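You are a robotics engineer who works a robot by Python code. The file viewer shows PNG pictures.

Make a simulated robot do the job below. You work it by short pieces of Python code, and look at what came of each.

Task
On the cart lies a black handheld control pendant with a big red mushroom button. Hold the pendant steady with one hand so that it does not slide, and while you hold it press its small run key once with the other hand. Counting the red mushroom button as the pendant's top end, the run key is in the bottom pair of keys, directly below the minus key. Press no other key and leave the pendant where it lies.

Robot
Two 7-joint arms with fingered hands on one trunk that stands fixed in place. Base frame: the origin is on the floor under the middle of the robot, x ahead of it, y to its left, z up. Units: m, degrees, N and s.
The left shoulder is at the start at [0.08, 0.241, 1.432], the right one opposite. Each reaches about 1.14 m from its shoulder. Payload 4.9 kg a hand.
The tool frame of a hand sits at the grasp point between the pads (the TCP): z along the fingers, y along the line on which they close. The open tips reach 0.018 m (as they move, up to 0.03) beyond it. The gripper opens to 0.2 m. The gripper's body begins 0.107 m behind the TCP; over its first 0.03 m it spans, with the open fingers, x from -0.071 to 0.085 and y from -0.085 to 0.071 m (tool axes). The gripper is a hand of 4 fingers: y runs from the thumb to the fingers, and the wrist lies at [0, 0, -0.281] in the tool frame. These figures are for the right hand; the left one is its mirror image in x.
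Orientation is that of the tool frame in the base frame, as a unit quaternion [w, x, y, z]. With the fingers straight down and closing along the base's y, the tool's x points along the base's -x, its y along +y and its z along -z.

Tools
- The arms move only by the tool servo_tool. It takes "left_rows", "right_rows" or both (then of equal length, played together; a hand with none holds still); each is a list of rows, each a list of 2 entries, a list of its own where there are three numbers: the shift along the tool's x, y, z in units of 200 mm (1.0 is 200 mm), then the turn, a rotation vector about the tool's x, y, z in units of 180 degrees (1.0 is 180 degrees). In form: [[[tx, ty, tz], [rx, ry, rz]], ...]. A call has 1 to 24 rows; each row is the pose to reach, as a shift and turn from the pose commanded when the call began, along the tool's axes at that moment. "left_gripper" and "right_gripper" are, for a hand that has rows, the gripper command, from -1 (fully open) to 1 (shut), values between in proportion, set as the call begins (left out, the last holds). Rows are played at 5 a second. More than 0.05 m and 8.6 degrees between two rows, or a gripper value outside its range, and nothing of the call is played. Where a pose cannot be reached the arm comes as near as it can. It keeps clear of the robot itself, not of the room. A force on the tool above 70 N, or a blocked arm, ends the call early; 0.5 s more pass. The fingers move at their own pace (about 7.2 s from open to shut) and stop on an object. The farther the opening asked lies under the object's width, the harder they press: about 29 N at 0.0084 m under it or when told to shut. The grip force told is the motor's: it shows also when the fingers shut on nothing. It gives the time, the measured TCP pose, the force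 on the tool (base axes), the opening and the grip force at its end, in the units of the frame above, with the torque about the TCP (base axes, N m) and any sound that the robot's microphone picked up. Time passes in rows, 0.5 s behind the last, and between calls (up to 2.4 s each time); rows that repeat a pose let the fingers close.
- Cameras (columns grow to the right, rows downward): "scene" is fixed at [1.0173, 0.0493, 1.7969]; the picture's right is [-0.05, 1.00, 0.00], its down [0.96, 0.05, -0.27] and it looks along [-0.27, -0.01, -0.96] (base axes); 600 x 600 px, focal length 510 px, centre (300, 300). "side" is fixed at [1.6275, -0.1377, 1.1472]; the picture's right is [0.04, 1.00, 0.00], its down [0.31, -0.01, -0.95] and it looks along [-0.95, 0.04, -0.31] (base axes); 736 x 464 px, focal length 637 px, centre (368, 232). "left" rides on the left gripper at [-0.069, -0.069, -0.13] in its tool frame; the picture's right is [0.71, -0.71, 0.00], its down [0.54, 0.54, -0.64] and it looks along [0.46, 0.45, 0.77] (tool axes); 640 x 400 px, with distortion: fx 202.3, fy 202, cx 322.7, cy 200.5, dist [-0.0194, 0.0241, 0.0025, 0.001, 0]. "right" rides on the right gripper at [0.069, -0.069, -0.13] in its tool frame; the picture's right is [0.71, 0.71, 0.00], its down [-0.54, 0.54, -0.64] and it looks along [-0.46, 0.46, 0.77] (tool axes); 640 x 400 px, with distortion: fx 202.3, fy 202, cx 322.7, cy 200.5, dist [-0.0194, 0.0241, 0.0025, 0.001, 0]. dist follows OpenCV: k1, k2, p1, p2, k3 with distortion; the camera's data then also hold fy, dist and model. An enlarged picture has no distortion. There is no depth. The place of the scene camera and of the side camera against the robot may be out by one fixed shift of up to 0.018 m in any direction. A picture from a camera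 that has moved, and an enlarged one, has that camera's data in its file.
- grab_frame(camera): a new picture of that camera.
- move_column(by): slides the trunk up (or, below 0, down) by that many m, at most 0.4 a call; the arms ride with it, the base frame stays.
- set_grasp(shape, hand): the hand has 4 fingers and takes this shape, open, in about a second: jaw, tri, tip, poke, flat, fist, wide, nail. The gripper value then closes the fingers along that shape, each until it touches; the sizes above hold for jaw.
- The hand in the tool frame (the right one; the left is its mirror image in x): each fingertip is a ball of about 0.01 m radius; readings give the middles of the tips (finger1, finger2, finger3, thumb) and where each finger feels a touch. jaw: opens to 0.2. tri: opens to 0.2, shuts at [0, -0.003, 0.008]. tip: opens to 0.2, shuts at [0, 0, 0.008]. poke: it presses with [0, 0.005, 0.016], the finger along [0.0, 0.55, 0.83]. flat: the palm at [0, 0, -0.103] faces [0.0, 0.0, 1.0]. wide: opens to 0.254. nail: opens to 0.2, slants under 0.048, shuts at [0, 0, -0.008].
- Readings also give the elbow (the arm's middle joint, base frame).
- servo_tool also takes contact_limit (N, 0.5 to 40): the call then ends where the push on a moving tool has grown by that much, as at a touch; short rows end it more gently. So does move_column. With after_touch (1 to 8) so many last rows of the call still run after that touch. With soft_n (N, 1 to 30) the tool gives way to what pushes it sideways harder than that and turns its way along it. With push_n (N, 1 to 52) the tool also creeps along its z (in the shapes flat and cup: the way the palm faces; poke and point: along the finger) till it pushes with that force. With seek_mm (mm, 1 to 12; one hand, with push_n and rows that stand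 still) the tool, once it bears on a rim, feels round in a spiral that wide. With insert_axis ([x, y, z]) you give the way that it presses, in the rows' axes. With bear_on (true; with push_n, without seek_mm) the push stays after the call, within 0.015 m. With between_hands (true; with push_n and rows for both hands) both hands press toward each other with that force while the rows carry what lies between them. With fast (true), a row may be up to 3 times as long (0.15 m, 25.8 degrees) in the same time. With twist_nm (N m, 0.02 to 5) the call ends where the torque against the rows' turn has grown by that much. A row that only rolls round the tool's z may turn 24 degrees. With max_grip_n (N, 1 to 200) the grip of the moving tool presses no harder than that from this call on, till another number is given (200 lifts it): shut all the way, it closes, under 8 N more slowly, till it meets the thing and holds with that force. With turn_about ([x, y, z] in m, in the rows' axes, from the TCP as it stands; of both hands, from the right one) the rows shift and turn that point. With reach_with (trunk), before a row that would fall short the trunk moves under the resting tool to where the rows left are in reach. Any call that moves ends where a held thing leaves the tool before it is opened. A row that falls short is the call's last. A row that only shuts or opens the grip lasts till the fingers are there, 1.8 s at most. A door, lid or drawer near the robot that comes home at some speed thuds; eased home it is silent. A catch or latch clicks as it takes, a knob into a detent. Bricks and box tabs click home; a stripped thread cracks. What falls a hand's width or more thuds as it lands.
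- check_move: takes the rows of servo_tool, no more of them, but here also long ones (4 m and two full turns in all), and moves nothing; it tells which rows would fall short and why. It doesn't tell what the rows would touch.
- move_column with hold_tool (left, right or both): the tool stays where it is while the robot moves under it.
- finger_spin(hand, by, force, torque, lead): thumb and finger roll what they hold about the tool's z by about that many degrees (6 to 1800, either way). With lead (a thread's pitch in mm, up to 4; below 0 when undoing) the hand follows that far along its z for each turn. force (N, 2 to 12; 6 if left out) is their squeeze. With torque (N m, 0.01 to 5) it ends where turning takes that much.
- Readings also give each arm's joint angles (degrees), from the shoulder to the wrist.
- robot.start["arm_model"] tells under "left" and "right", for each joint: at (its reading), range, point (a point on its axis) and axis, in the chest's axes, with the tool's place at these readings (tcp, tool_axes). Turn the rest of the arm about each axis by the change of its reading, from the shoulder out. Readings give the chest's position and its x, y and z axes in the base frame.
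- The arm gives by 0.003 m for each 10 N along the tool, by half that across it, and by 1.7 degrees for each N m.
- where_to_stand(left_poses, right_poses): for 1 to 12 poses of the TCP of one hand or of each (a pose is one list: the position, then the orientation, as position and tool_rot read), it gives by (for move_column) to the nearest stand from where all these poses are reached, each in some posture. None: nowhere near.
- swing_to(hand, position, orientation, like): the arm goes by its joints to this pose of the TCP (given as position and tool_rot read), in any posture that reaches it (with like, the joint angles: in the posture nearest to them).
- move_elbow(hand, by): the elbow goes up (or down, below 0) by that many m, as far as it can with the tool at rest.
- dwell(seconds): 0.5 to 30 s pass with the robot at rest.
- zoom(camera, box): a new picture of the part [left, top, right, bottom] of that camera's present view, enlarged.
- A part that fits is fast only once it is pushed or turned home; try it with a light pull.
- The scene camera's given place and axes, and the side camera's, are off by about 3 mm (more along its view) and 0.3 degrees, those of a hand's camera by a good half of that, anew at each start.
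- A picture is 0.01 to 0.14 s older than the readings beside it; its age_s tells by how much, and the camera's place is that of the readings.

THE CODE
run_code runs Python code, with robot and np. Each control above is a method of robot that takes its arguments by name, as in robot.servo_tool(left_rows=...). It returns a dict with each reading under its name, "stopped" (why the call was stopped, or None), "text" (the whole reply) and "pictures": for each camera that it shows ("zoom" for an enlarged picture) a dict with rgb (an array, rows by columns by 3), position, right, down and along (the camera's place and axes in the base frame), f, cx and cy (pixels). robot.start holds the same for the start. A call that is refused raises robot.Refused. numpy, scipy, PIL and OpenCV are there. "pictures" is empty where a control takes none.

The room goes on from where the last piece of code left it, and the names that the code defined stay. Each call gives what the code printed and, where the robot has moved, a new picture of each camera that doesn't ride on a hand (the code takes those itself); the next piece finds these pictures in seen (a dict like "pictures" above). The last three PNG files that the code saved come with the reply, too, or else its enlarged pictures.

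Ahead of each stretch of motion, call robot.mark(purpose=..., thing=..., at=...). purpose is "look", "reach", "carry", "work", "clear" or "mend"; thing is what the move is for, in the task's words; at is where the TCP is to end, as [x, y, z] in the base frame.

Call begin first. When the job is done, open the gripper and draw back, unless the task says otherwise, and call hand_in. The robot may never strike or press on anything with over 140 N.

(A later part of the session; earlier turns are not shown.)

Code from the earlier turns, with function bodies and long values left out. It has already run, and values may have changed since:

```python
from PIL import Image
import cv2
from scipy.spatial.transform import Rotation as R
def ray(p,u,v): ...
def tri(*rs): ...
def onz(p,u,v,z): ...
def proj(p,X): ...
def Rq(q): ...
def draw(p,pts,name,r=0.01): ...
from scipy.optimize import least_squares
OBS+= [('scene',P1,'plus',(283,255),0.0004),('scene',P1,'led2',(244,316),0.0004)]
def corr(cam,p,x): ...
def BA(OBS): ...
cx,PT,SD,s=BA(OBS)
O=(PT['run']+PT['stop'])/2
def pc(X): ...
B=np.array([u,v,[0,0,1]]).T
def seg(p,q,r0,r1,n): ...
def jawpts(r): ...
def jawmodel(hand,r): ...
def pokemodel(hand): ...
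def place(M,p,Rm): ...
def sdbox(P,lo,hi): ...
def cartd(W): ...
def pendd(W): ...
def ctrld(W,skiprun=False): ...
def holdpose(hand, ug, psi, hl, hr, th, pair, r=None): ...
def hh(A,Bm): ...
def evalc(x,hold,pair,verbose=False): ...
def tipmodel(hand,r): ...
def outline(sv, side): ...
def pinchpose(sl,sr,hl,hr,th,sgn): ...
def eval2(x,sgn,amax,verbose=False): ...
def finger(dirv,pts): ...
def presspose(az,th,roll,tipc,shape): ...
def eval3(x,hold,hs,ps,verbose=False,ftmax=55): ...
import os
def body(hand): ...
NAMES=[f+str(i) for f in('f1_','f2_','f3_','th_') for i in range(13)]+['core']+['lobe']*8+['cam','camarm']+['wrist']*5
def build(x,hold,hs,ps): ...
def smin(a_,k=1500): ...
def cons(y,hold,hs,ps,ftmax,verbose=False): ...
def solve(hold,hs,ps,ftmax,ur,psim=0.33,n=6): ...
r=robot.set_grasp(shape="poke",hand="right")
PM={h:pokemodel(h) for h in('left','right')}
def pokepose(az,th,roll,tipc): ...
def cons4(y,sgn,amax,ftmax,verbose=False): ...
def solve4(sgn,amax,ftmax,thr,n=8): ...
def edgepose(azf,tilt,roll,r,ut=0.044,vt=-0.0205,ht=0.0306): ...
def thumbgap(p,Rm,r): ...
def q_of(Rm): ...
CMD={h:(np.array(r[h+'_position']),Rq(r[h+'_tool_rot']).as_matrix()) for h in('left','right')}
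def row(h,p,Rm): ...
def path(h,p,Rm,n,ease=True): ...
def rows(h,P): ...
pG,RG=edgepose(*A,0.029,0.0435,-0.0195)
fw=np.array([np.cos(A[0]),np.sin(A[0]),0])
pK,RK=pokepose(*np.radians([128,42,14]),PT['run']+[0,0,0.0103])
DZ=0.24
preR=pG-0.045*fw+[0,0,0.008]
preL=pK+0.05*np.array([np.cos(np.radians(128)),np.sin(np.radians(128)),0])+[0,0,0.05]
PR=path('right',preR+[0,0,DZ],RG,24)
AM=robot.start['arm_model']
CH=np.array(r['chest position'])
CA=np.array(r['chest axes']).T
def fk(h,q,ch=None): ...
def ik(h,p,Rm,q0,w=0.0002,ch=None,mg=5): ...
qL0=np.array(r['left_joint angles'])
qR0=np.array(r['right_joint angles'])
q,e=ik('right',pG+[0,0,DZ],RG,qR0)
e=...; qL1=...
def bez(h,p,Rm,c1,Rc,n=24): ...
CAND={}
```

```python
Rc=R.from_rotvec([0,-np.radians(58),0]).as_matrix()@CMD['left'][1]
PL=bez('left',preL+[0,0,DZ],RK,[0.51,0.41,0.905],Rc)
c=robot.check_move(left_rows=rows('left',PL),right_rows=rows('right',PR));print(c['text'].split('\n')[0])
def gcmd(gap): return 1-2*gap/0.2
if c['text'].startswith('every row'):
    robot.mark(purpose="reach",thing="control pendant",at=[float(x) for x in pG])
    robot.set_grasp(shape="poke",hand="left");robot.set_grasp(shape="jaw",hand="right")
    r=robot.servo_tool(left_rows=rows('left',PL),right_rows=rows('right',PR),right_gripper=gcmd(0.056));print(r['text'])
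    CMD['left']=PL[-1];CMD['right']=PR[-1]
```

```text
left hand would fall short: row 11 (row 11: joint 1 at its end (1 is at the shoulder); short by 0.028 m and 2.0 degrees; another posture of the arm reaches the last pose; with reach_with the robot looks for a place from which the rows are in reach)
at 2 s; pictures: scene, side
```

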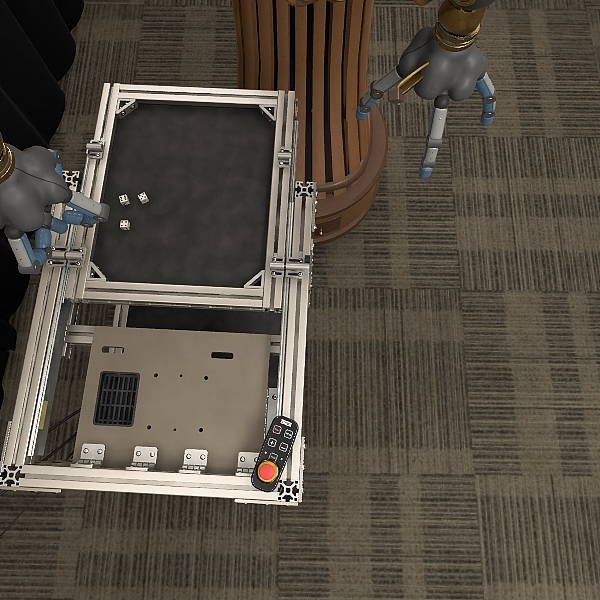

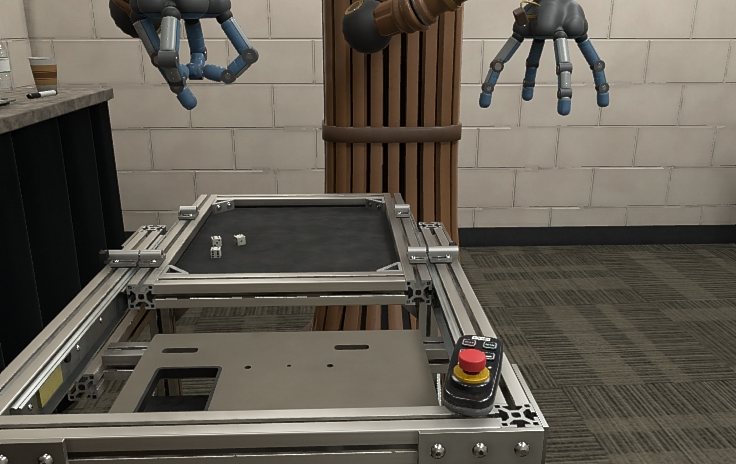

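```python
robot.mark(purpose="reach",thing="run key",at=[float(x) for x in preL+[0,0,DZ]])
robot.set_grasp(shape="poke",hand="left")
try:
    r=robot.swing_to(hand="left",position=[float(x) for x in preL+[0,0,DZ]],orientation=[float(x) for x in q_of(RK)],like=[9,53,-21,64,44,-80,129])
    print(r['stopped'],r['time'],r['left_position'],r['left_joint angles'])
    CMD['left']=(preL+[0,0,DZ],RK)
    if r['stopped'] is None:
        robot.mark(purpose="reach",thing="control pendant",at=[float(x) for x in pG])
        robot.set_grasp(shape="jaw",hand="right")
        r=robot.servo_tool(right_rows=rows('right',PR),right_gripper=gcmd(0.056));print(r['text'])
        CMD['right']=PR[-1]
except robot.Refused as e: print('refused',e)
```

```text
None 11.8 [0.9583, 0.0665, 1.1134] [8.3, 51.3, -19.3, 67.0, 42.6, -82.0, 129.5]
time: 18.7
left_position: [0.9586, 0.069, 1.1148]
left_tool_rot: [0.157, -0.193, 0.914, -0.321]
left_ft_force: [-0.8, -0.4, 0.4]
left_torque: [0.0, 0.01, 0.0]
left_finger_gap: 0.0
left_grasp_force: 0.0
left_shape: poke
left_fingertips: [[-0.0341, -0.0001, -0.0379], [0.0, 0.0339, -0.038], [0.035, 0.0008, -0.0389], [0.0005, 0.0, 0.0076]]
left_joint angles: [8.4, 51.4, -19.3, 67.2, 42.6, -82.2, 129.5]
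left_elbow: [0.4494, 0.2825, 1.1864]
right_position: [0.9879, -0.0655, 1.0481]
right_tool_rot: [0.053, 0.581, 0.5, 0.64]
right_ft_force: [-0.7, 0.7, -0.5]
right_torque: [0.0, 0.02, 0.01]
right_finger_gap: 0.0555
right_grasp_force: 0.1
right_shape: jaw
right_fingertips: [[0.0387, 0.0001, 0.0076], [0.0, 0.0359, 0.0075], [-0.0368, 0.0001, 0.007], [0.0007, -0.0377, 0.0079]]
right_joint angles: [21.0, 35.0, -38.1, 69.3, 71.6, -27.4, -6.8]
right_elbow: [0.3551, -0.3162, 1.0834]
right joints allow a turn about the tool's z of: [190.0, -170.0]
trunk travel left (down, up): [-0.45, 0.39]
chest position: [0.0077, 0.0001, 1.4327]
chest axes: [[1.0, 0.0, -0.0057], [0.0, 1.0, 0.0001], [0.0057, -0.0001, 1.0]]
at 19 s; pictures: scene, side
```

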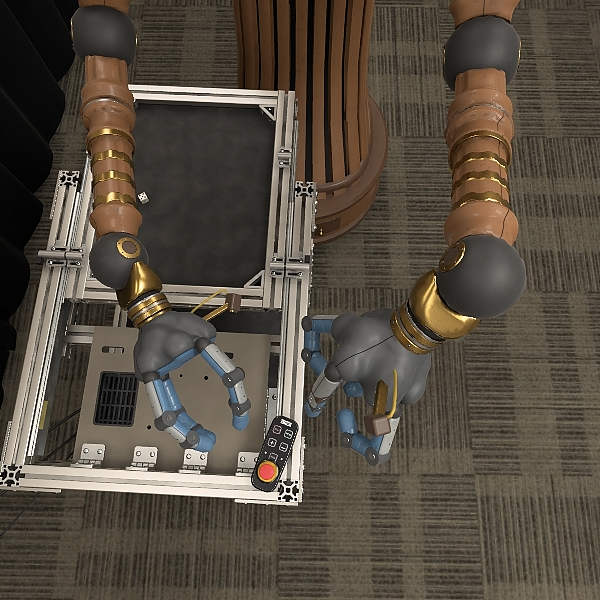

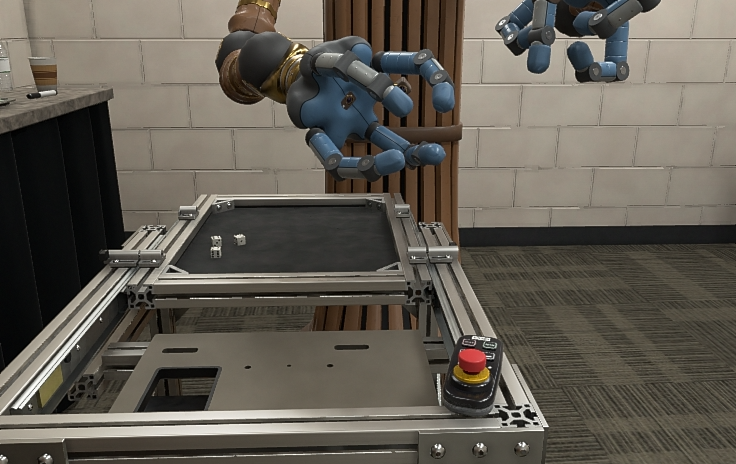

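```python
DZ2=0.17
c=robot.check_move(left_rows=rows('left',[(preL+[0,0,DZ2],RK),(pK+[0,0,DZ2+0.02],RK),(pK+[0,0,DZ2-0.006],RK)]),right_rows=rows('right',[(preR+[0,0,DZ2],RG)]+[(pG+[0,0,DZ2-0.003],RG)]*2));print(c['text'].split('\n')[0])
if c['text'].startswith('every row'):
    r=robot.move_column(by=-DZ2);print(r['text'])
    for h in CMD: CMD[h]=(CMD[h][0]-[0,0,DZ2],CMD[h][1])
def zoomat(cam,X,half):
    g=robot.grab_frame(camera=cam)['pictures'][cam]
    c_=proj(corr(cam,g,cx),X);Hh,Ww=g['rgb'].shape[:2];hw=half;hv=half*Hh/Ww
    x0=int(np.clip(c_[0]-hw,0,Ww-2*hw));y0=int(np.clip(c_[1]-hv,0,Hh-2*hv))
    return robot.zoom(camera=cam,box=[x0,y0,int(x0+2*hw),int(y0+2*hv)])['pictures']['zoom']
def save(p,name,pts=(),cam=None,sc=2,g=0.8):
    im=cv2.resize((255*(p['rgb']/255.)**g).astype(np.uint8),None,fx=sc,fy=sc,interpolation=cv2.INTER_CUBIC)
    q=corr(cam,p,cx) if cam else p
    for X,rad in pts:
        uu=proj(q,X)*sc;rr=sc*rad*q['f']/((np.array(X)-q['position'])@q['along'])
        cv2.circle(im,(int(round(uu[0])),int(round(uu[1]))),int(max(2,rr)),(0,255,0),1)
    Image.fromarray(im).save(name)
KP=lambda:[(PT[k],0.0005) for k in('run','stop','plus','minus','led','led2','red','label')]
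def tips(r,h): return [np.array(r[h+'_position'])+Rq(r[h+'_tool_rot']).apply(t) for t in r[h+'_fingertips']]
mid=O+B@[0.035,0,0.02]
rz1=zoomat('right',mid,110);lz1=zoomat('left',mid,100)
save(rz1,'a.png',KP()+[(t,0.0103) for t in tips(r,'right')],'right');save(lz1,'b.png',KP()+[(t,0.0103) for t in tips(r,'left')],'left')
```

```text
every row is in reach
time: 21.3
left_position: [0.9585, 0.0698, 0.9454]
left_tool_rot: [0.157, -0.193, 0.914, -0.321]
left_ft_force: [0.4, -0.8, -0.5]
left_torque: [-0.05, -0.01, -0.02]
left_finger_gap: 0.0
left_grasp_force: 0.1
left_shape: poke
left_fingertips: [[-0.0341, -0.0001, -0.0379], [0.0, 0.0339, -0.038], [0.035, 0.0008, -0.0389], [0.0005, 0.0, 0.0076]]
left_joint angles: [8.8, 51.7, -20.3, 66.8, 43.3, -81.7, 129.7]
left_elbow: [0.4522, 0.2843, 1.0134]
right_position: [0.988, -0.0664, 0.8789]
right_tool_rot: [0.051, 0.583, 0.496, 0.642]
right_ft_force: [0.6, 1.2, -0.1]
right_torque: [0.0, 0.02, -0.02]
right_finger_gap: 0.0555
right_grasp_force: 0.0
right_shape: jaw
right_fingertips: [[0.0387, 0.0001, 0.0076], [0.0, 0.0359, 0.0075], [-0.0368, 0.0001, 0.007], [0.0007, -0.0377, 0.0079]]
right_joint angles: [21.5, 35.3, -39.2, 69.2, 72.6, -27.0, -6.6]
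right_elbow: [0.356, -0.3213, 0.9167]
trunk travel left (down, up): [-0.28, 0.56]
chest position: [0.007, -0.0003, 1.2623]
chest axes: [[1.0, 0.0, -0.0054], [0.0, 1.0, 0.0001], [0.0054, -0.0001, 1.0]]
at 21 s; pictures: scene, side, a.png, b.png
```

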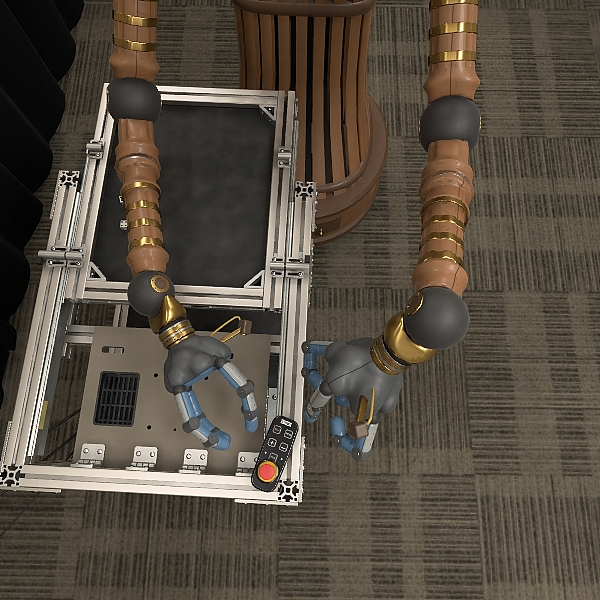

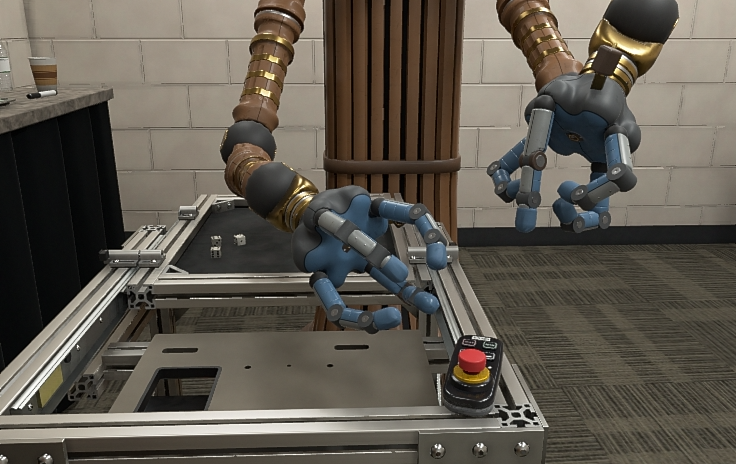

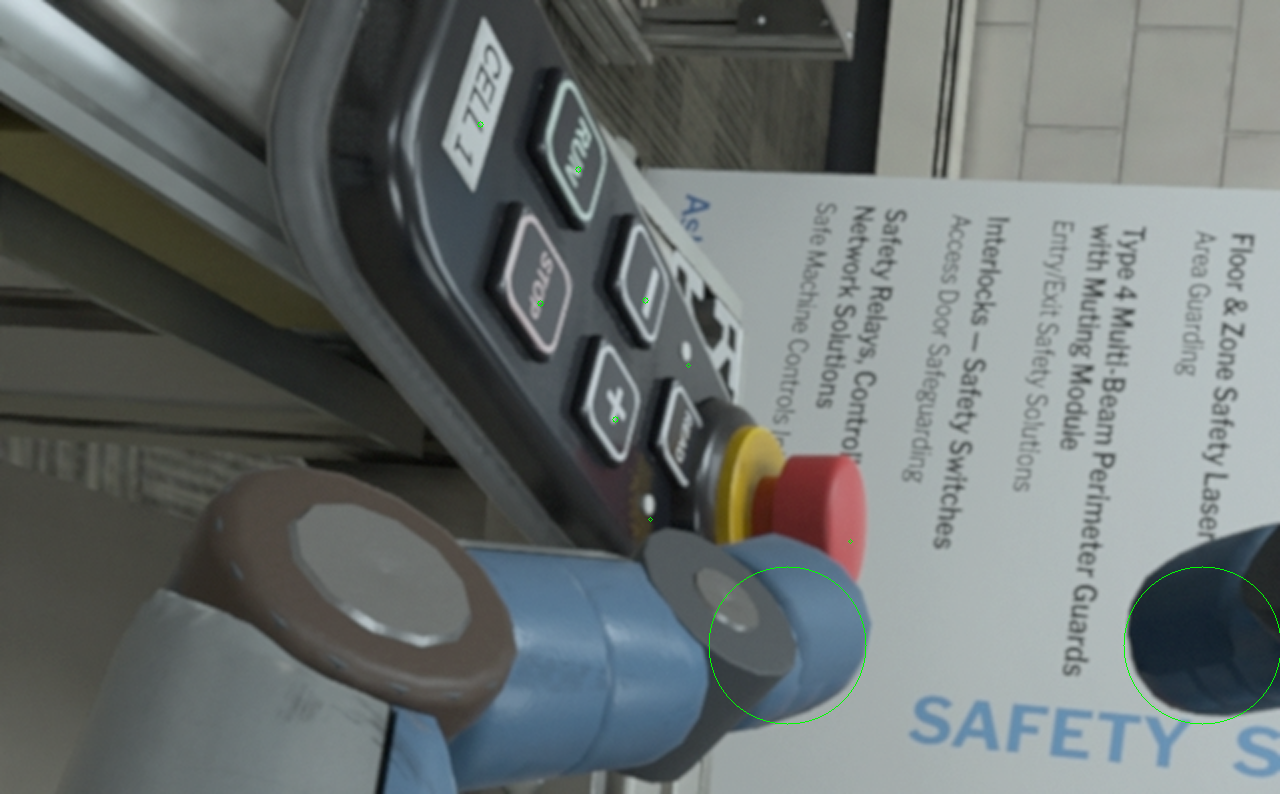

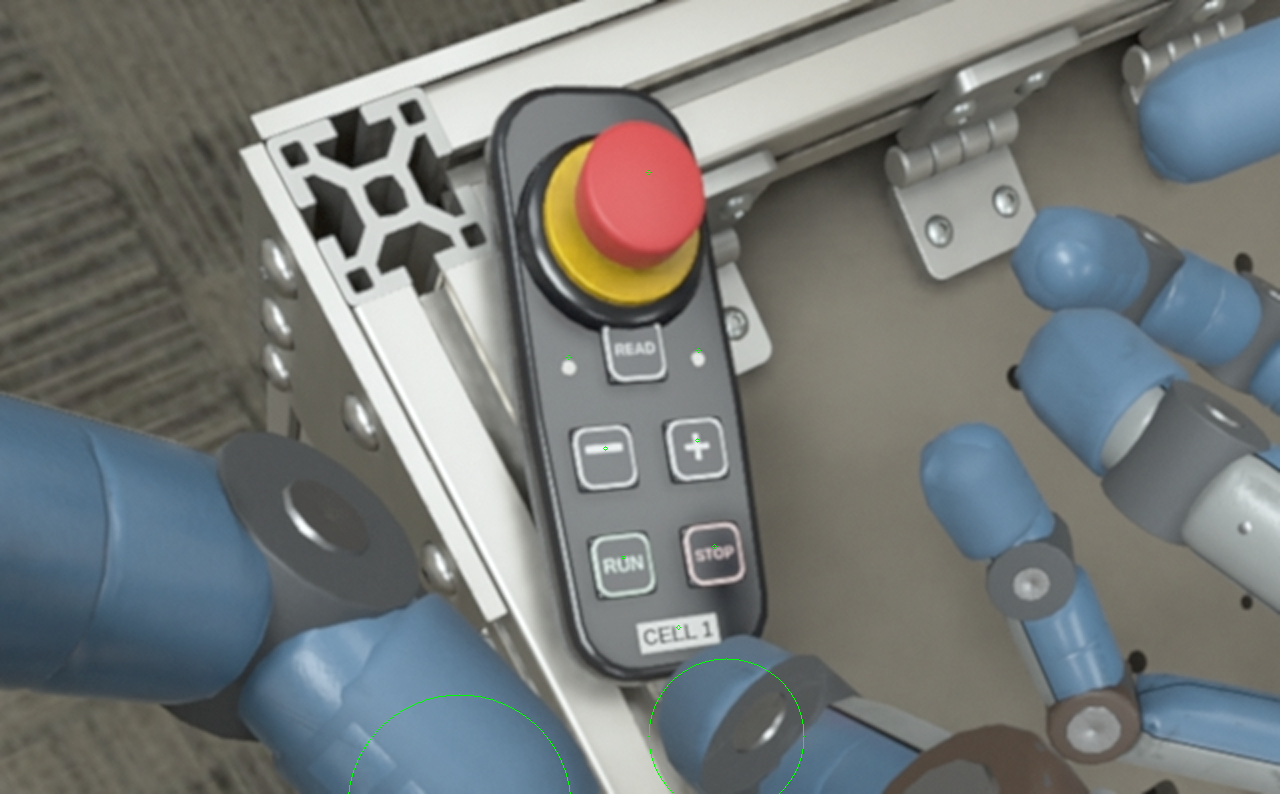

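```python
for k,px in {'run':(576,152),'stop':(537,286),'label':(478,104),'led':(686,353),'led2':(649,505),'plus':(614,404),'minus':(645,284)}.items():
    OBS.append(('right',rz1,k,(px[0]/2,px[1]/2),0.0007))
for k,px in {'run':(623,566),'stop':(714,553),'label':(678,634),'led':(569,368),'led2':(698,358),'plus':(697,448),'minus':(604,457),'post':(384,195),'posthole_ul':(472,236),'posthole_ur':(359,279),'posthole_ll':(412,112)}.items():
    OBS.append(('left',lz1,k,(px[0]/2,px[1]/2),0.0007))
OBS.append(('right',rz1,tips(r,'right')[0],(1205/2,634/2),0.001))
cx,PT,SD,s=BA(OBS)
print(cx.reshape(-1,3),s.cost,np.abs(s.fun).max())
for k in('run','stop','led2','red','post'): print(k,PT[k],SD[k])
u=PT['red']-(PT['run']+PT['stop'])/2;u[2]=0;u/=np.linalg.norm(u);v=np.cross([0,0,1],u);B=np.array([u,v,[0,0,1]]).T
O=(PT['run']+PT['stop'])/2;O[2]=PT['post'][2];print(O,u)
LZ=corr('left',lz1,cx)
for n,px in {'read corner':(667,380),'plus corner':(722,417),'collar':(640,328),'collar r':(690,298),'edge':(728,355)}.items(): print(n,pc(onz(LZ,px[0]/2,px[1]/2,O[2]+0.0215)))
T=[(t,0.0103) for h in('left','right') for t in tips(r,h)]
s1=zoomat('scene',[0.99,0.0,0.88],85);s2=zoomat('side',[0.99,0.0,0.88],150)
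save(s1,'a.png',T+KP(),'scene');save(s2,'b.png',T+KP(),'side');save(lz1,'c.png',T+KP(),'left')
```

```text
[[-0.007  -0.0008  0.0007]
 [-0.0004 -0.0013 -0.0002]
 [ 0.0002 -0.0008 -0.0016]
 [ 0.0004  0.0004 -0.0007]
 [-0.0042  0.0022 -0.0028]
 [ 0.0005 -0.0004  0.0023]
 [ 0.0044  0.0023 -0.0013]
 [-0.0001 -0.0006 -0.0025]
 [ 0.0012 -0.0006  0.0005]] 11.003894729982974 1.4105550306030623
run [0.9916 0.0252 0.8089] [0.0008 0.0007 0.0008]
stop [0.9845 0.0034 0.8088] [0.0008 0.0007 0.0008]
led2 [ 1.027  -0.0153  0.8071] [0.0008 0.0007 0.0009]
red [ 1.0596 -0.0095  0.834 ] [0.0009 0.0008 0.0011]
post [1.0922 0.0298 0.7864] [0.0009 0.0008 0.001 ]
[0.988  0.0143 0.7864] [ 0.9491 -0.3151  0.    ]
read corner [ 0.0418 -0.0069  0.0215]
plus corner [ 0.0322 -0.0193  0.0215]
collar [ 0.054  -0.0023  0.0215]
collar r [ 0.0604 -0.0159  0.0215]
edge [ 0.0467 -0.0233  0.0215]
at 21 s; pictures: a.png, b.png, c.png
```

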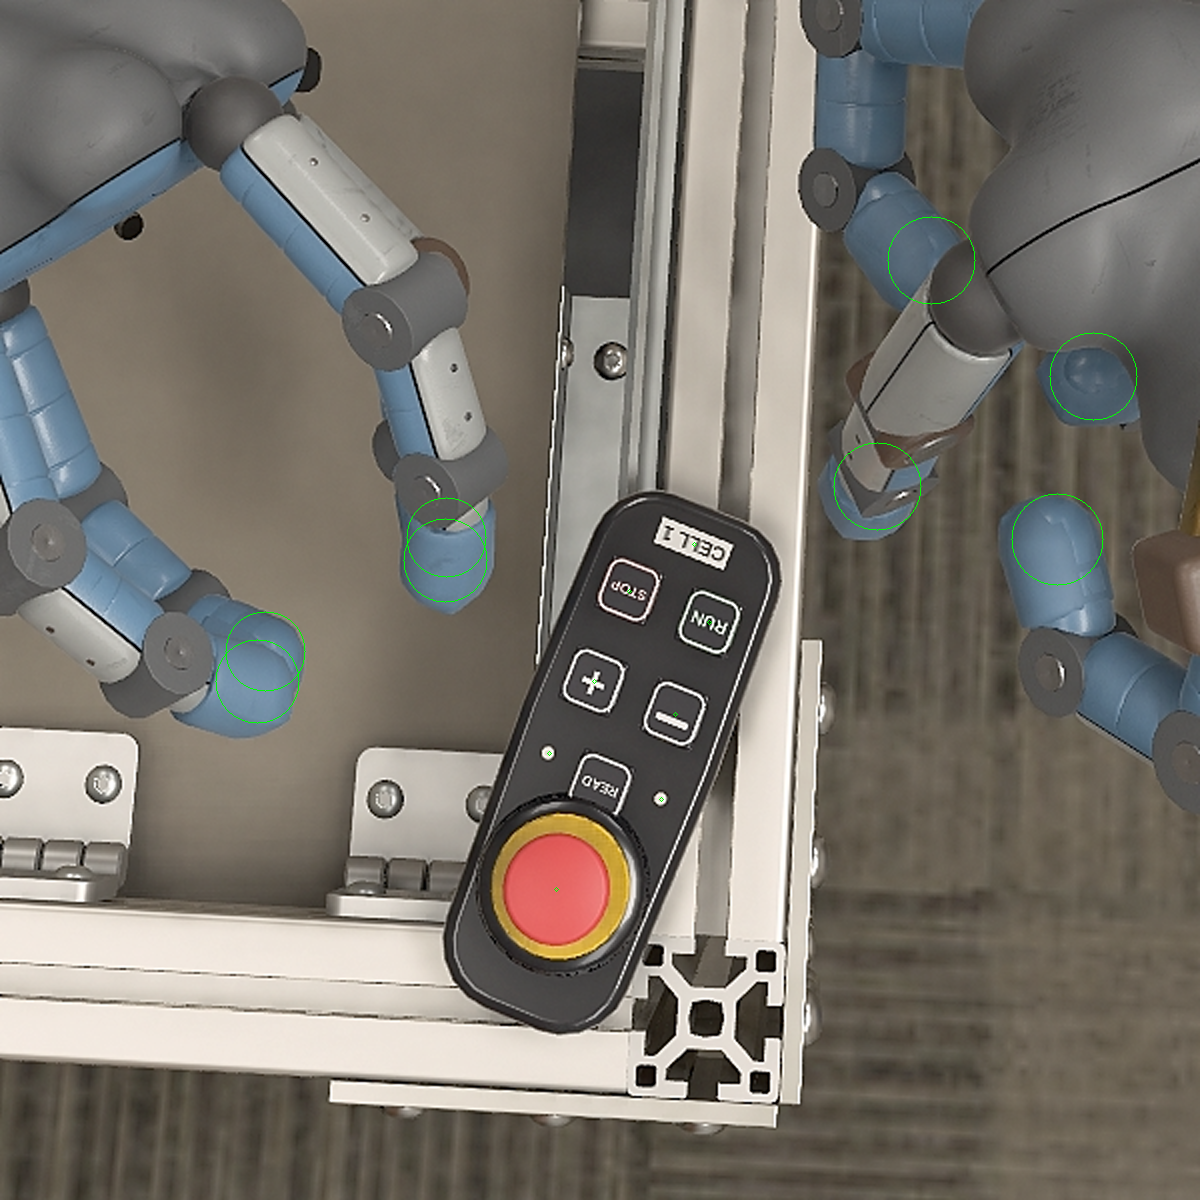

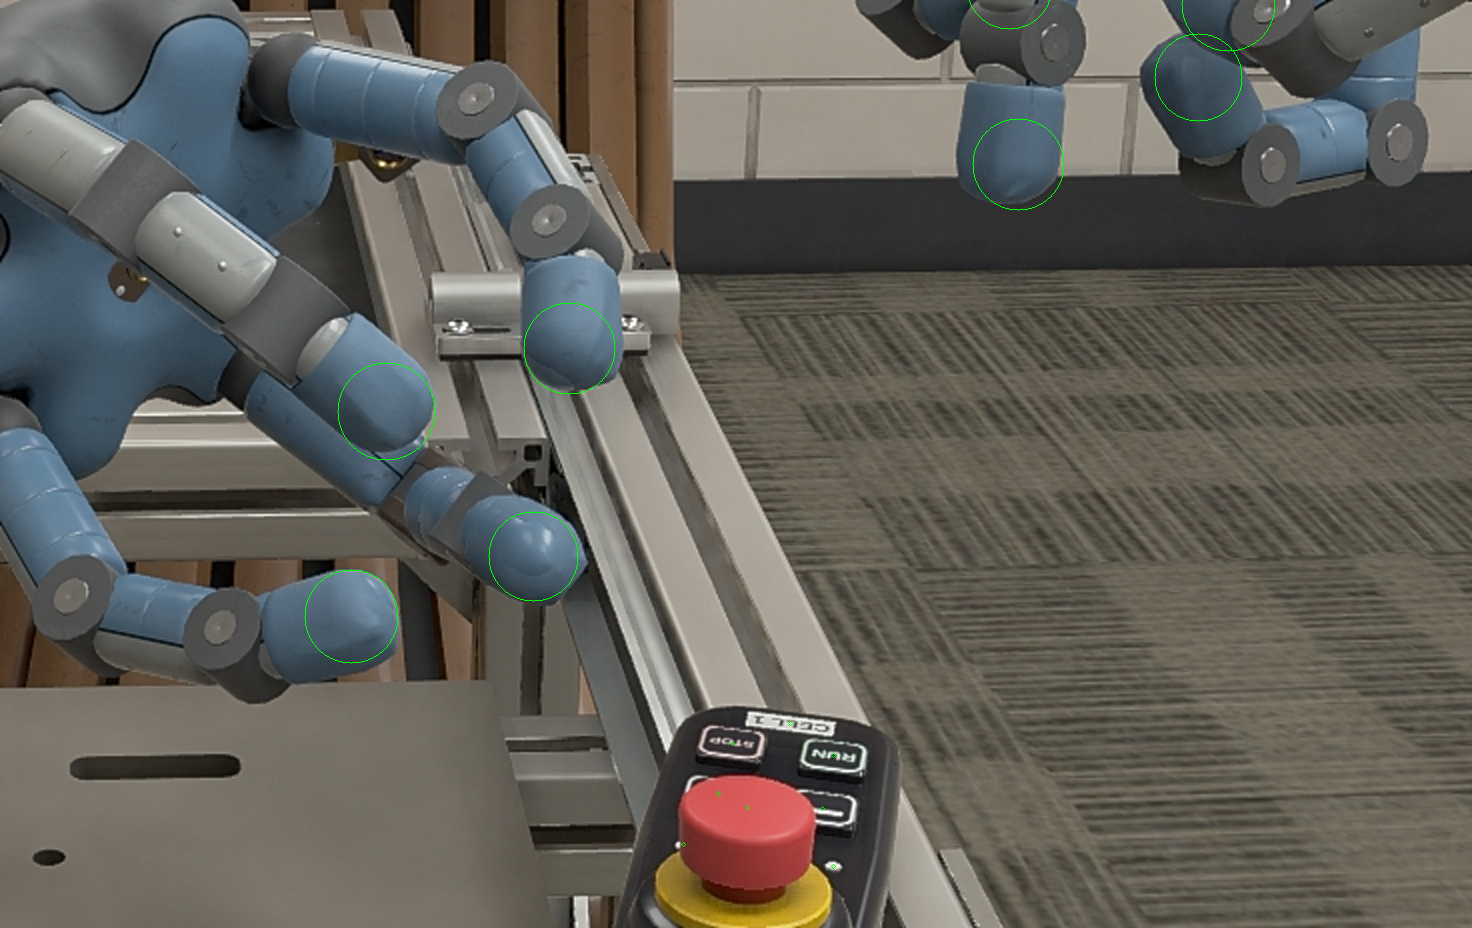

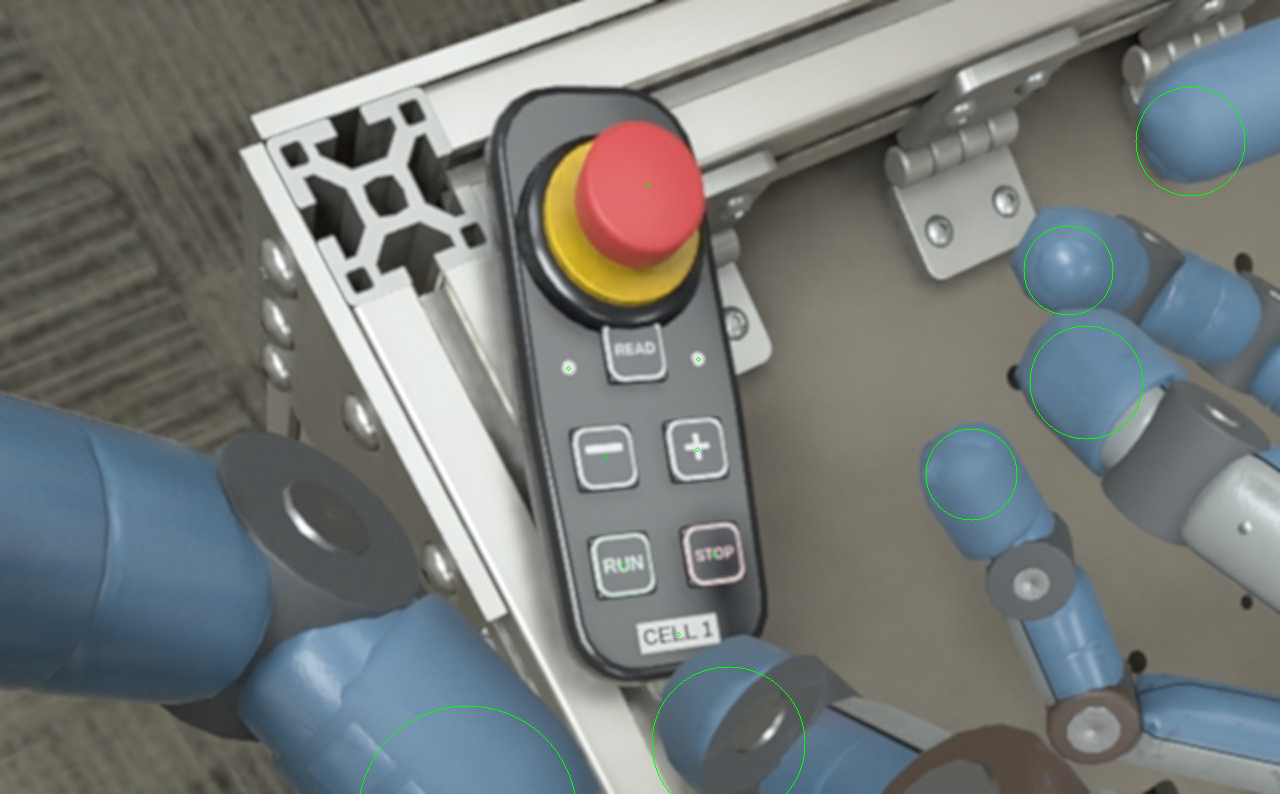

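```python
S1=corr('scene',s1,cx);S2=corr('side',s2,cx)
pr_=np.array(r['right_position']);Rr_=Rq(r['right_tool_rot']).as_matrix()
for n,(p_,q_) in {'pip':((377,327),(475,97)),'dip':((428,488),(546,218)),'base':((233,122),(293,80)),'end':((447,613),(578,385))}.items():
    X,e=tri(ray(S1,p_[0]/2,p_[1]/2),ray(S2,q_[0]/2,q_[1]/2));print(n,Rr_.T@(X-pr_),e)
def jawpts(r_):
    b=np.array([0.06,-0.116]);an=np.radians(45);dip=np.array([r_+0.027*np.sin(an),0.008-0.027*np.cos(an)]);L1,L2=0.0665,0.0435
    D=min(np.linalg.norm(dip-b),L1+L2-1e-5);a0=np.arctan2(dip[0]-b[0],dip[1]-b[1])+np.arccos((L1**2+D**2-L2**2)/(2*L1*D))
    return [b,b+L1*np.array([np.sin(a0),np.cos(a0)]),dip,(r_,0.008)]
print(jawpts(0.0387))
for azf,tilt,roll in((36,10,0),(40,9,2),(44,9,3)):
    A=np.radians([azf,tilt,roll]);p,Rm=edgepose(*A,0.029,0.045,-0.019)
    for rr in(0.029,0.038):
        H=place(jawmodel('right',rr),p,Rm);cd=cartd(H);o=np.argsort(cd)[:4]
        print(azf,rr,[(NAMES[i],round(cd[i],4)) for i in o],'ctrl',ctrld(H).min().round(4),'pend',pendd(H).min().round(4),pc(H[12,:3]),pc(H[51,:3]))
    q,e=ik('right',p,Rm,np.array(r['right_joint angles']),ch=np.array(r['chest position']));pts=fk('right',q,np.array(r['chest position']))[2]
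    print(q.round(),e,pts[3],pts[5],'forearm',cartd(seg(pts[3],pts[5],0.05,0.043,20)).min())
```

```text
pip [ 0.0743  0.012  -0.0493] [0.0001, 0.0001]
dip [ 0.0589  0.0112 -0.0109] [0.0005, 0.0005]
base [ 0.0577  0.0012 -0.1084] [0.0001, 0.0001]
end [0.0326 0.0033 0.0185] [0.0004, 0.0004]
[array([ 0.06 , -0.116]), array([ 0.0747, -0.0512]), array([ 0.0578, -0.0111]), (0.0387, 0.008)]
36 0.029 [('th_9', np.float64(0.0096)), ('th_10', np.float64(0.0103)), ('th_11', np.float64(0.0109)), ('th_12', np.float64(0.0116))] ctrl 0.003 pend -0.0006 [ 0.045  -0.019   0.0306] [ 0.0409 -0.0248 -0.0098]
36 0.038 [('th_9', np.float64(0.0051)), ('th_10', np.float64(0.0058)), ('th_11', np.float64(0.0064)), ('th_12', np.float64(0.0071))] ctrl 0.0053 pend 0.0056 [ 0.0405 -0.0144  0.0369] [ 0.035  -0.022  -0.0161]
[  5.  41. -20.  41.  99. -27. -45.] 0.00020539685995499976 [ 0.4053 -0.2525  0.9515] [ 0.8039 -0.2038  0.847 ] forearm 0.029850941551984214
40 0.029 [('f3_5', np.float64(0.0077)), ('f3_6', np.float64(0.0087)), ('th_9', np.float64(0.0097)), ('th_10', np.float64(0.0099))] ctrl 0.0032 pend -0.0006 [ 0.045  -0.019   0.0306] [ 0.0404 -0.0237 -0.0099]
40 0.038 [('f3_5', np.float64(0.0029)), ('f3_6', np.float64(0.0034)), ('f3_9', np.float64(0.0047)), ('f3_7', np.float64(0.0047))] ctrl 0.0057 pend 0.0054 [ 0.0403 -0.0149  0.0371] [ 0.0343 -0.0211 -0.0159]
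[  3.  44. -15.  34. 103. -34. -52.] 0.0002525948816397705 [ 0.4235 -0.247   0.9714] [ 0.8165 -0.2185  0.8412] forearm 0.03117142041686441
44 0.029 [('f3_5', np.float64(0.0047)), ('f3_6', np.float64(0.0072)), ('f3_9', np.float64(0.0086)), ('f3_12', np.float64(0.0086))] ctrl 0.0032 pend -0.0006 [ 0.045  -0.019   0.0306] [ 0.0401 -0.0237 -0.0099]
44 0.038 [('f3_5', np.float64(-0.0003)), ('f3_9', np.float64(0.0014)), ('f3_6', np.float64(0.002)), ('f3_7', np.float64(0.0036))] ctrl 0.0059 pend 0.0053 [ 0.0402 -0.0153  0.0372] [ 0.0338 -0.0214 -0.0158]
[  2.  50. -11.  23. 106. -41. -59.] 0.0005242534581206826 [ 0.4499 -0.2429  1.0055] [ 0.8307 -0.2323  0.8409] forearm 0.040384273761584204
at 21 s; pictures: none, as the robot has not moved
```

```python
A=np.radians([36,9.5,0]);pG,RG=edgepose(*A,0.029,0.045,-0.0195)
pre2=pG-0.024*fw
def curve(h,p,Rm,c1,n):
    p0,R0=CMD[h];rv=R.from_matrix(R0.T@Rm).as_rotvec();out=[]
    for i in range(1,n+1):
        t=i/n;t=t*t*(3-2*t)
        out.append(((1-t)**2*p0+2*t*(1-t)*np.array(c1)+t*t*p,R0@R.from_rotvec(rv*t).as_matrix()))
    return out
PR=curve('right',pre2,RG,pG-0.044*fw+[0,0,0.003],9)
preL2=pK+0.02*np.array([np.cos(np.radians(128)),np.sin(np.radians(128)),0])+[0,0,0.06]
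PL=path('left',preL2,RK,9)
for a_,b_ in zip(PR,PL):
    H=place(jawmodel('right',0.038),*a_);K=place(PM['left'],*b_);print(np.array([cartd(H).min(),pendd(H).min(),ctrld(H).min(),hh(H,K)]))
c=robot.check_move(left_rows=rows('left',PL),right_rows=rows('right',PR));print(c['text'].split('\n')[0])
if c['text'].startswith('every row'):
    robot.mark(purpose="reach",thing="control pendant",at=[float(x) for x in pG])
    r=robot.servo_tool(left_rows=rows('left',PL),right_rows=rows('right',PR));print(r['text'])
    CMD['left']=PL[-1];CMD['right']=PR[-1]
def look(r):
    global s1,s2,rz,lz
    for h in CMD: print(h,'err',np.array(r[h+'_position'])-CMD[h][0],np.degrees(R.from_matrix(Rq(r[h+'_tool_rot']).as_matrix()@CMD[h][1].T).as_rotvec()))
    print('right tips',[pc(t) for t in tips(r,'right')],'left tip',pc(tips(r,'left')[3]))
    T=[(t,0.0103) for t in tips(r,'right')+tips(r,'left')[3:]]
    s1=zoomat('scene',mid,55);s2=zoomat('side',mid+[0,0,0.01],95);rz=zoomat('right',mid,100);lz=zoomat('left',mid,90)
    save(s1,'a.png',T+KP(),'scene',sc=1.5)
    save(s2,'t1.png',T+KP(),'side',sc=1.5);save(lz,'t2.png',T+KP(),'left',sc=1.725)
    i1,i2=np.array(Image.open('t1.png')),np.array(Image.open('t2.png'));os.remove('t1.png');os.remove('t2.png');w_=min(i1.shape[1],i2.shape[1])
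    Image.fromarray(np.vstack([i1[:,:w_],i2[:,:w_]])).save('b.png')
    save(rz,'c.png',T+KP(),'right',sc=1.7);Image.open('c.png').rotate(90,expand=True).save('c.png')
look(r)
```

```text
[0.0517 0.0372 0.041  0.0796]
[0.0431 0.0305 0.0345 0.0791]
[0.0344 0.0222 0.0282 0.0784]
[0.0295 0.0182 0.0267 0.0765]
[0.0274 0.0157 0.0286 0.0727]
[0.02  0.015 0.02  0.067]
[0.0144 0.0129 0.0144 0.0603]
[0.0118 0.0101 0.0112 0.0547]
[0.0112 0.0093 0.0102 0.0525]
every row is in reach
time: 24.2
left_position: [0.9775, 0.0427, 0.8851]
left_tool_rot: [0.157, -0.193, 0.914, -0.321]
left_ft_force: [-0.3, 0.0, 0.1]
left_torque: [-0.02, 0.02, -0.02]
left_finger_gap: 0.0
left_grasp_force: 0.0
left_shape: poke
left_fingertips: [[-0.0341, -0.0001, -0.0379], [0.0, 0.0339, -0.038], [0.035, 0.0008, -0.0389], [0.0005, 0.0, 0.0076]]
left_joint angles: [5.6, 51.8, -19.7, 57.6, 42.7, -74.1, 125.8]
left_elbow: [0.4565, 0.2611, 1.0161]
right_position: [1.0056, -0.0528, 0.8004]
right_tool_rot: [0.053, 0.579, 0.496, 0.646]
right_ft_force: [0.9, -0.3, -0.3]
right_torque: [-0.01, -0.01, -0.05]
right_finger_gap: 0.0555
right_grasp_force: 0.1
right_shape: jaw
right_fingertips: [[0.0387, 0.0001, 0.0076], [0.0, 0.0359, 0.0075], [-0.0368, 0.0001, 0.007], [0.0007, -0.0377, 0.0079]]
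right_joint angles: [12.0, 37.0, -30.2, 51.4, 97.4, -24.9, -38.3]
right_elbow: [0.3759, -0.2827, 0.9291]
left joints allow a turn about the tool's z of: [310.0, -50.0]
right joints allow a turn about the tool's z of: [240.0, -130.0]
trunk travel left (down, up): [-0.28, 0.56]
chest position: [0.0082, -0.0005, 1.2623]
chest axes: [[1.0, 0.0, -0.0059], [0.0, 1.0, 0.0001], [0.0059, -0.0001, 1.0]]
left err [ 0.0006 -0.0009  0.0002] [ 0.1629  0.0088 -0.1174]
right err [-0.0025  0.0029  0.0023] [-0.0788 -0.3539 -0.0604]
right tips [array([ 0.0225, -0.0325,  0.0397]), array([ 0.065 , -0.0636,  0.038 ]), array([ 0.0607, -0.0712, -0.0126]), array([ 0.0179, -0.0395, -0.0132])] left tip [-0.0151  0.0205  0.093 ]
at 24 s; pictures: scene, side, a.png, b.png, c.png
```

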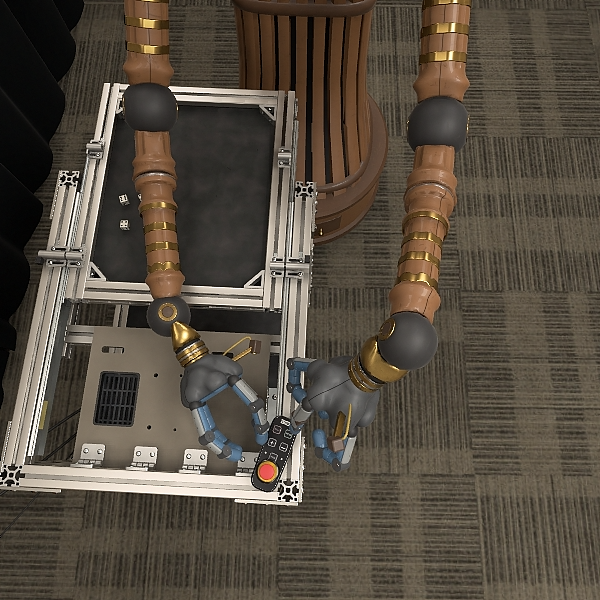

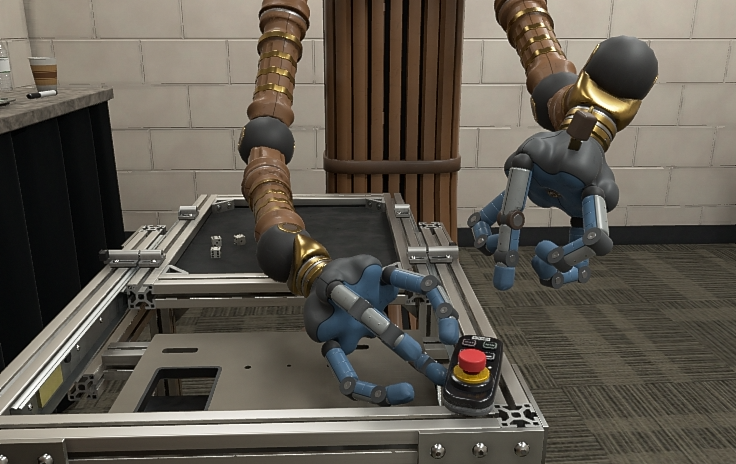

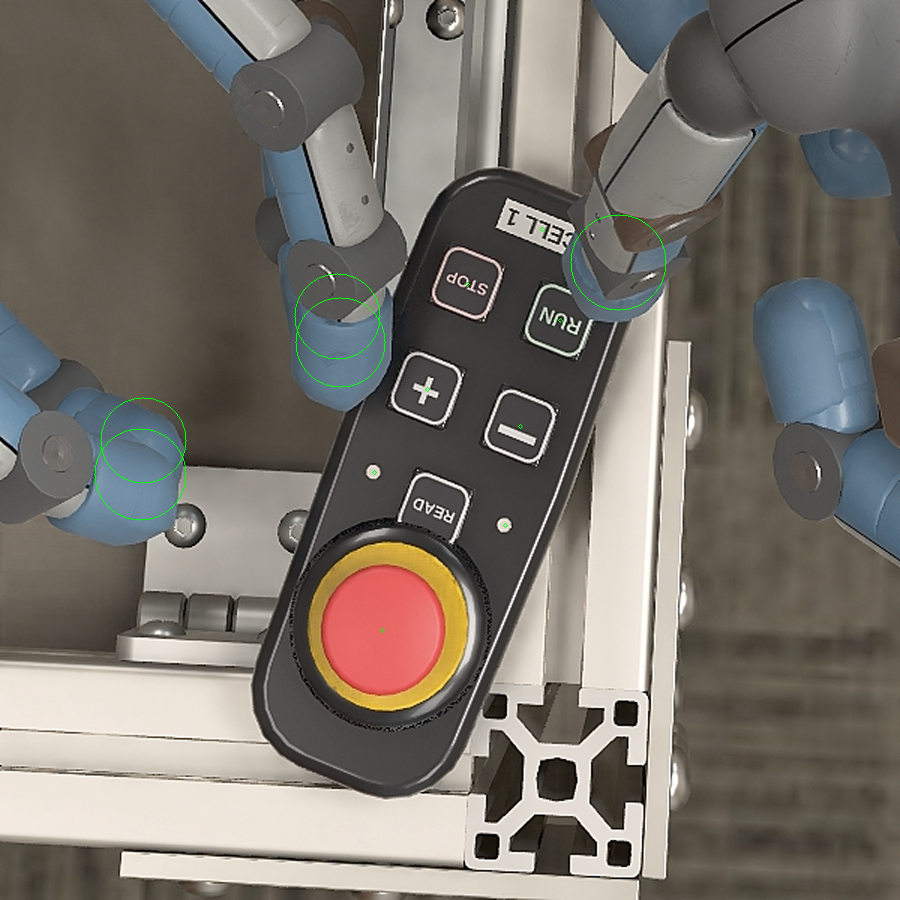

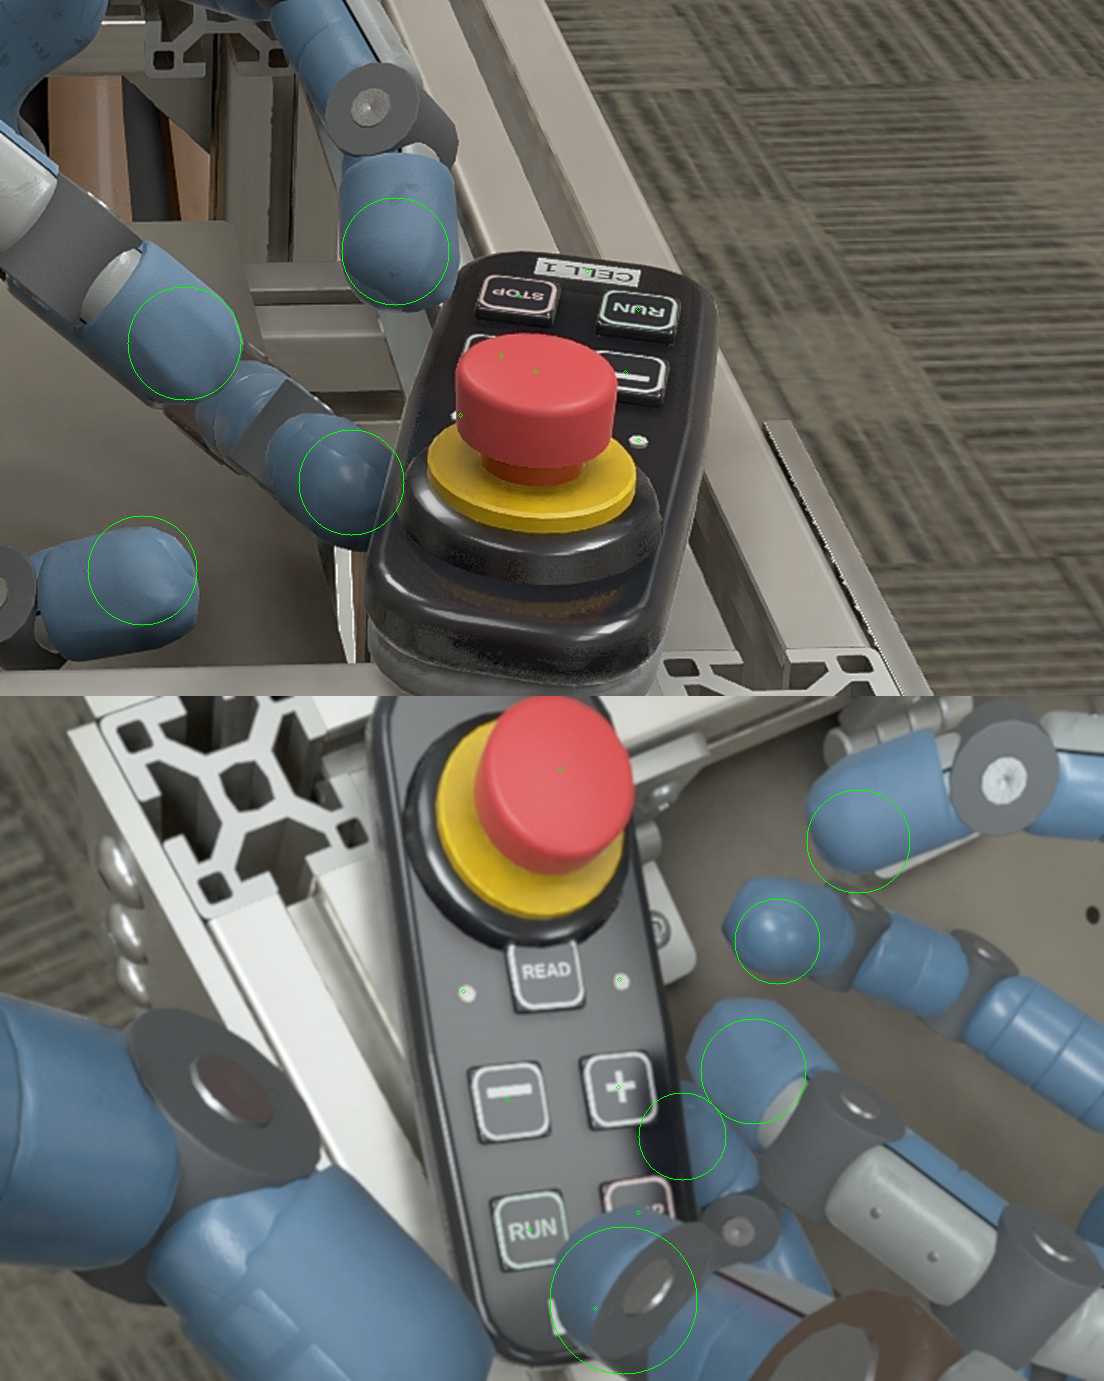

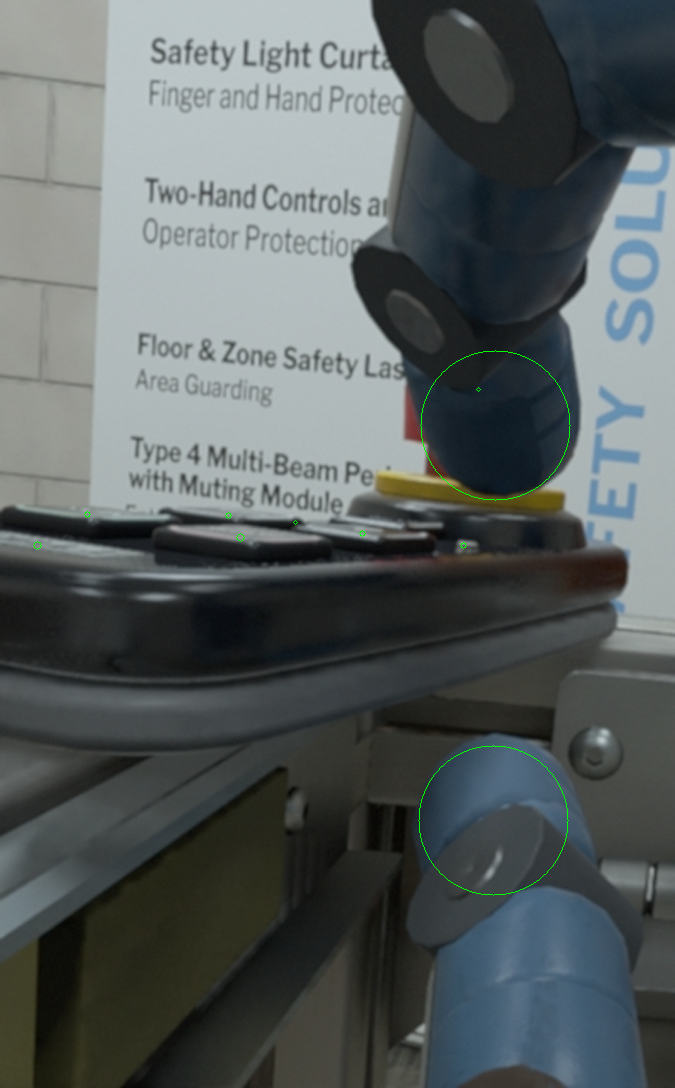

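```python
p0,R0=CMD['right']
tgt=p0+B@[0.0175,0.0170,-0.0033]
PR=curve('right',tgt,R0,p0+B@[0.013,0.003,-0.0033],6)
robot.mark(purpose="reach",thing="control pendant",at=[float(x) for x in pG])
r=robot.servo_tool(right_rows=rows('right',PR),contact_limit=4);print(r['text'])
if r['stopped'] is None: CMD['right']=PR[-1]
look(r)
```

```text
time: 26.1
left_position: [0.9775, 0.0431, 0.8849]
left_tool_rot: [0.157, -0.193, 0.914, -0.321]
left_ft_force: [-0.9, 0.0, 0.8]
left_torque: [-0.03, -0.01, 0.01]
left_finger_gap: 0.0
left_grasp_force: 0.1
left_shape: poke
left_fingertips: [[-0.0341, -0.0001, -0.0379], [0.0, 0.0339, -0.038], [0.035, 0.0008, -0.0389], [0.0005, 0.0, 0.0076]]
left_joint angles: [5.6, 51.7, -19.7, 57.7, 42.7, -74.1, 125.8]
left_elbow: [0.4565, 0.2611, 1.0161]
right_position: [1.0294, -0.0422, 0.7967]
right_tool_rot: [0.053, 0.579, 0.496, 0.646]
right_ft_force: [0.2, 0.2, 0.1]
right_torque: [-0.02, 0.0, -0.02]
right_finger_gap: 0.0555
right_grasp_force: 0.0
right_shape: jaw
right_fingertips: [[0.0387, 0.0001, 0.0076], [0.0, 0.0359, 0.0075], [-0.0368, 0.0001, 0.007], [0.0007, -0.0377, 0.0079]]
right_joint angles: [6.7, 41.3, -24.6, 42.0, 104.1, -26.0, -47.6]
right_elbow: [0.4011, -0.2608, 0.9514]
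right joints allow a turn about the tool's z of: [240.0, -120.0]
trunk travel left (down, up): [-0.28, 0.56]
chest position: [0.0084, -0.0003, 1.2623]
chest axes: [[1.0, 0.0, -0.006], [0.0, 1.0, 0.0], [0.006, 0.0, 1.0]]
left err [ 0.0006 -0.0005  0.    ] [ 0.1629  0.0088 -0.1174]
right err [-0.0007  0.0029  0.0019] [-0.0788 -0.3539 -0.0604]
right tips [array([ 0.0417, -0.0149,  0.036 ]), array([ 0.0843, -0.046 ,  0.0343]), array([ 0.0799, -0.0537, -0.0163]), array([ 0.0372, -0.0219, -0.0169])] left tip [-0.0152  0.0209  0.0928]
at 26 s; pictures: scene, side, a.png, b.png, c.png
```

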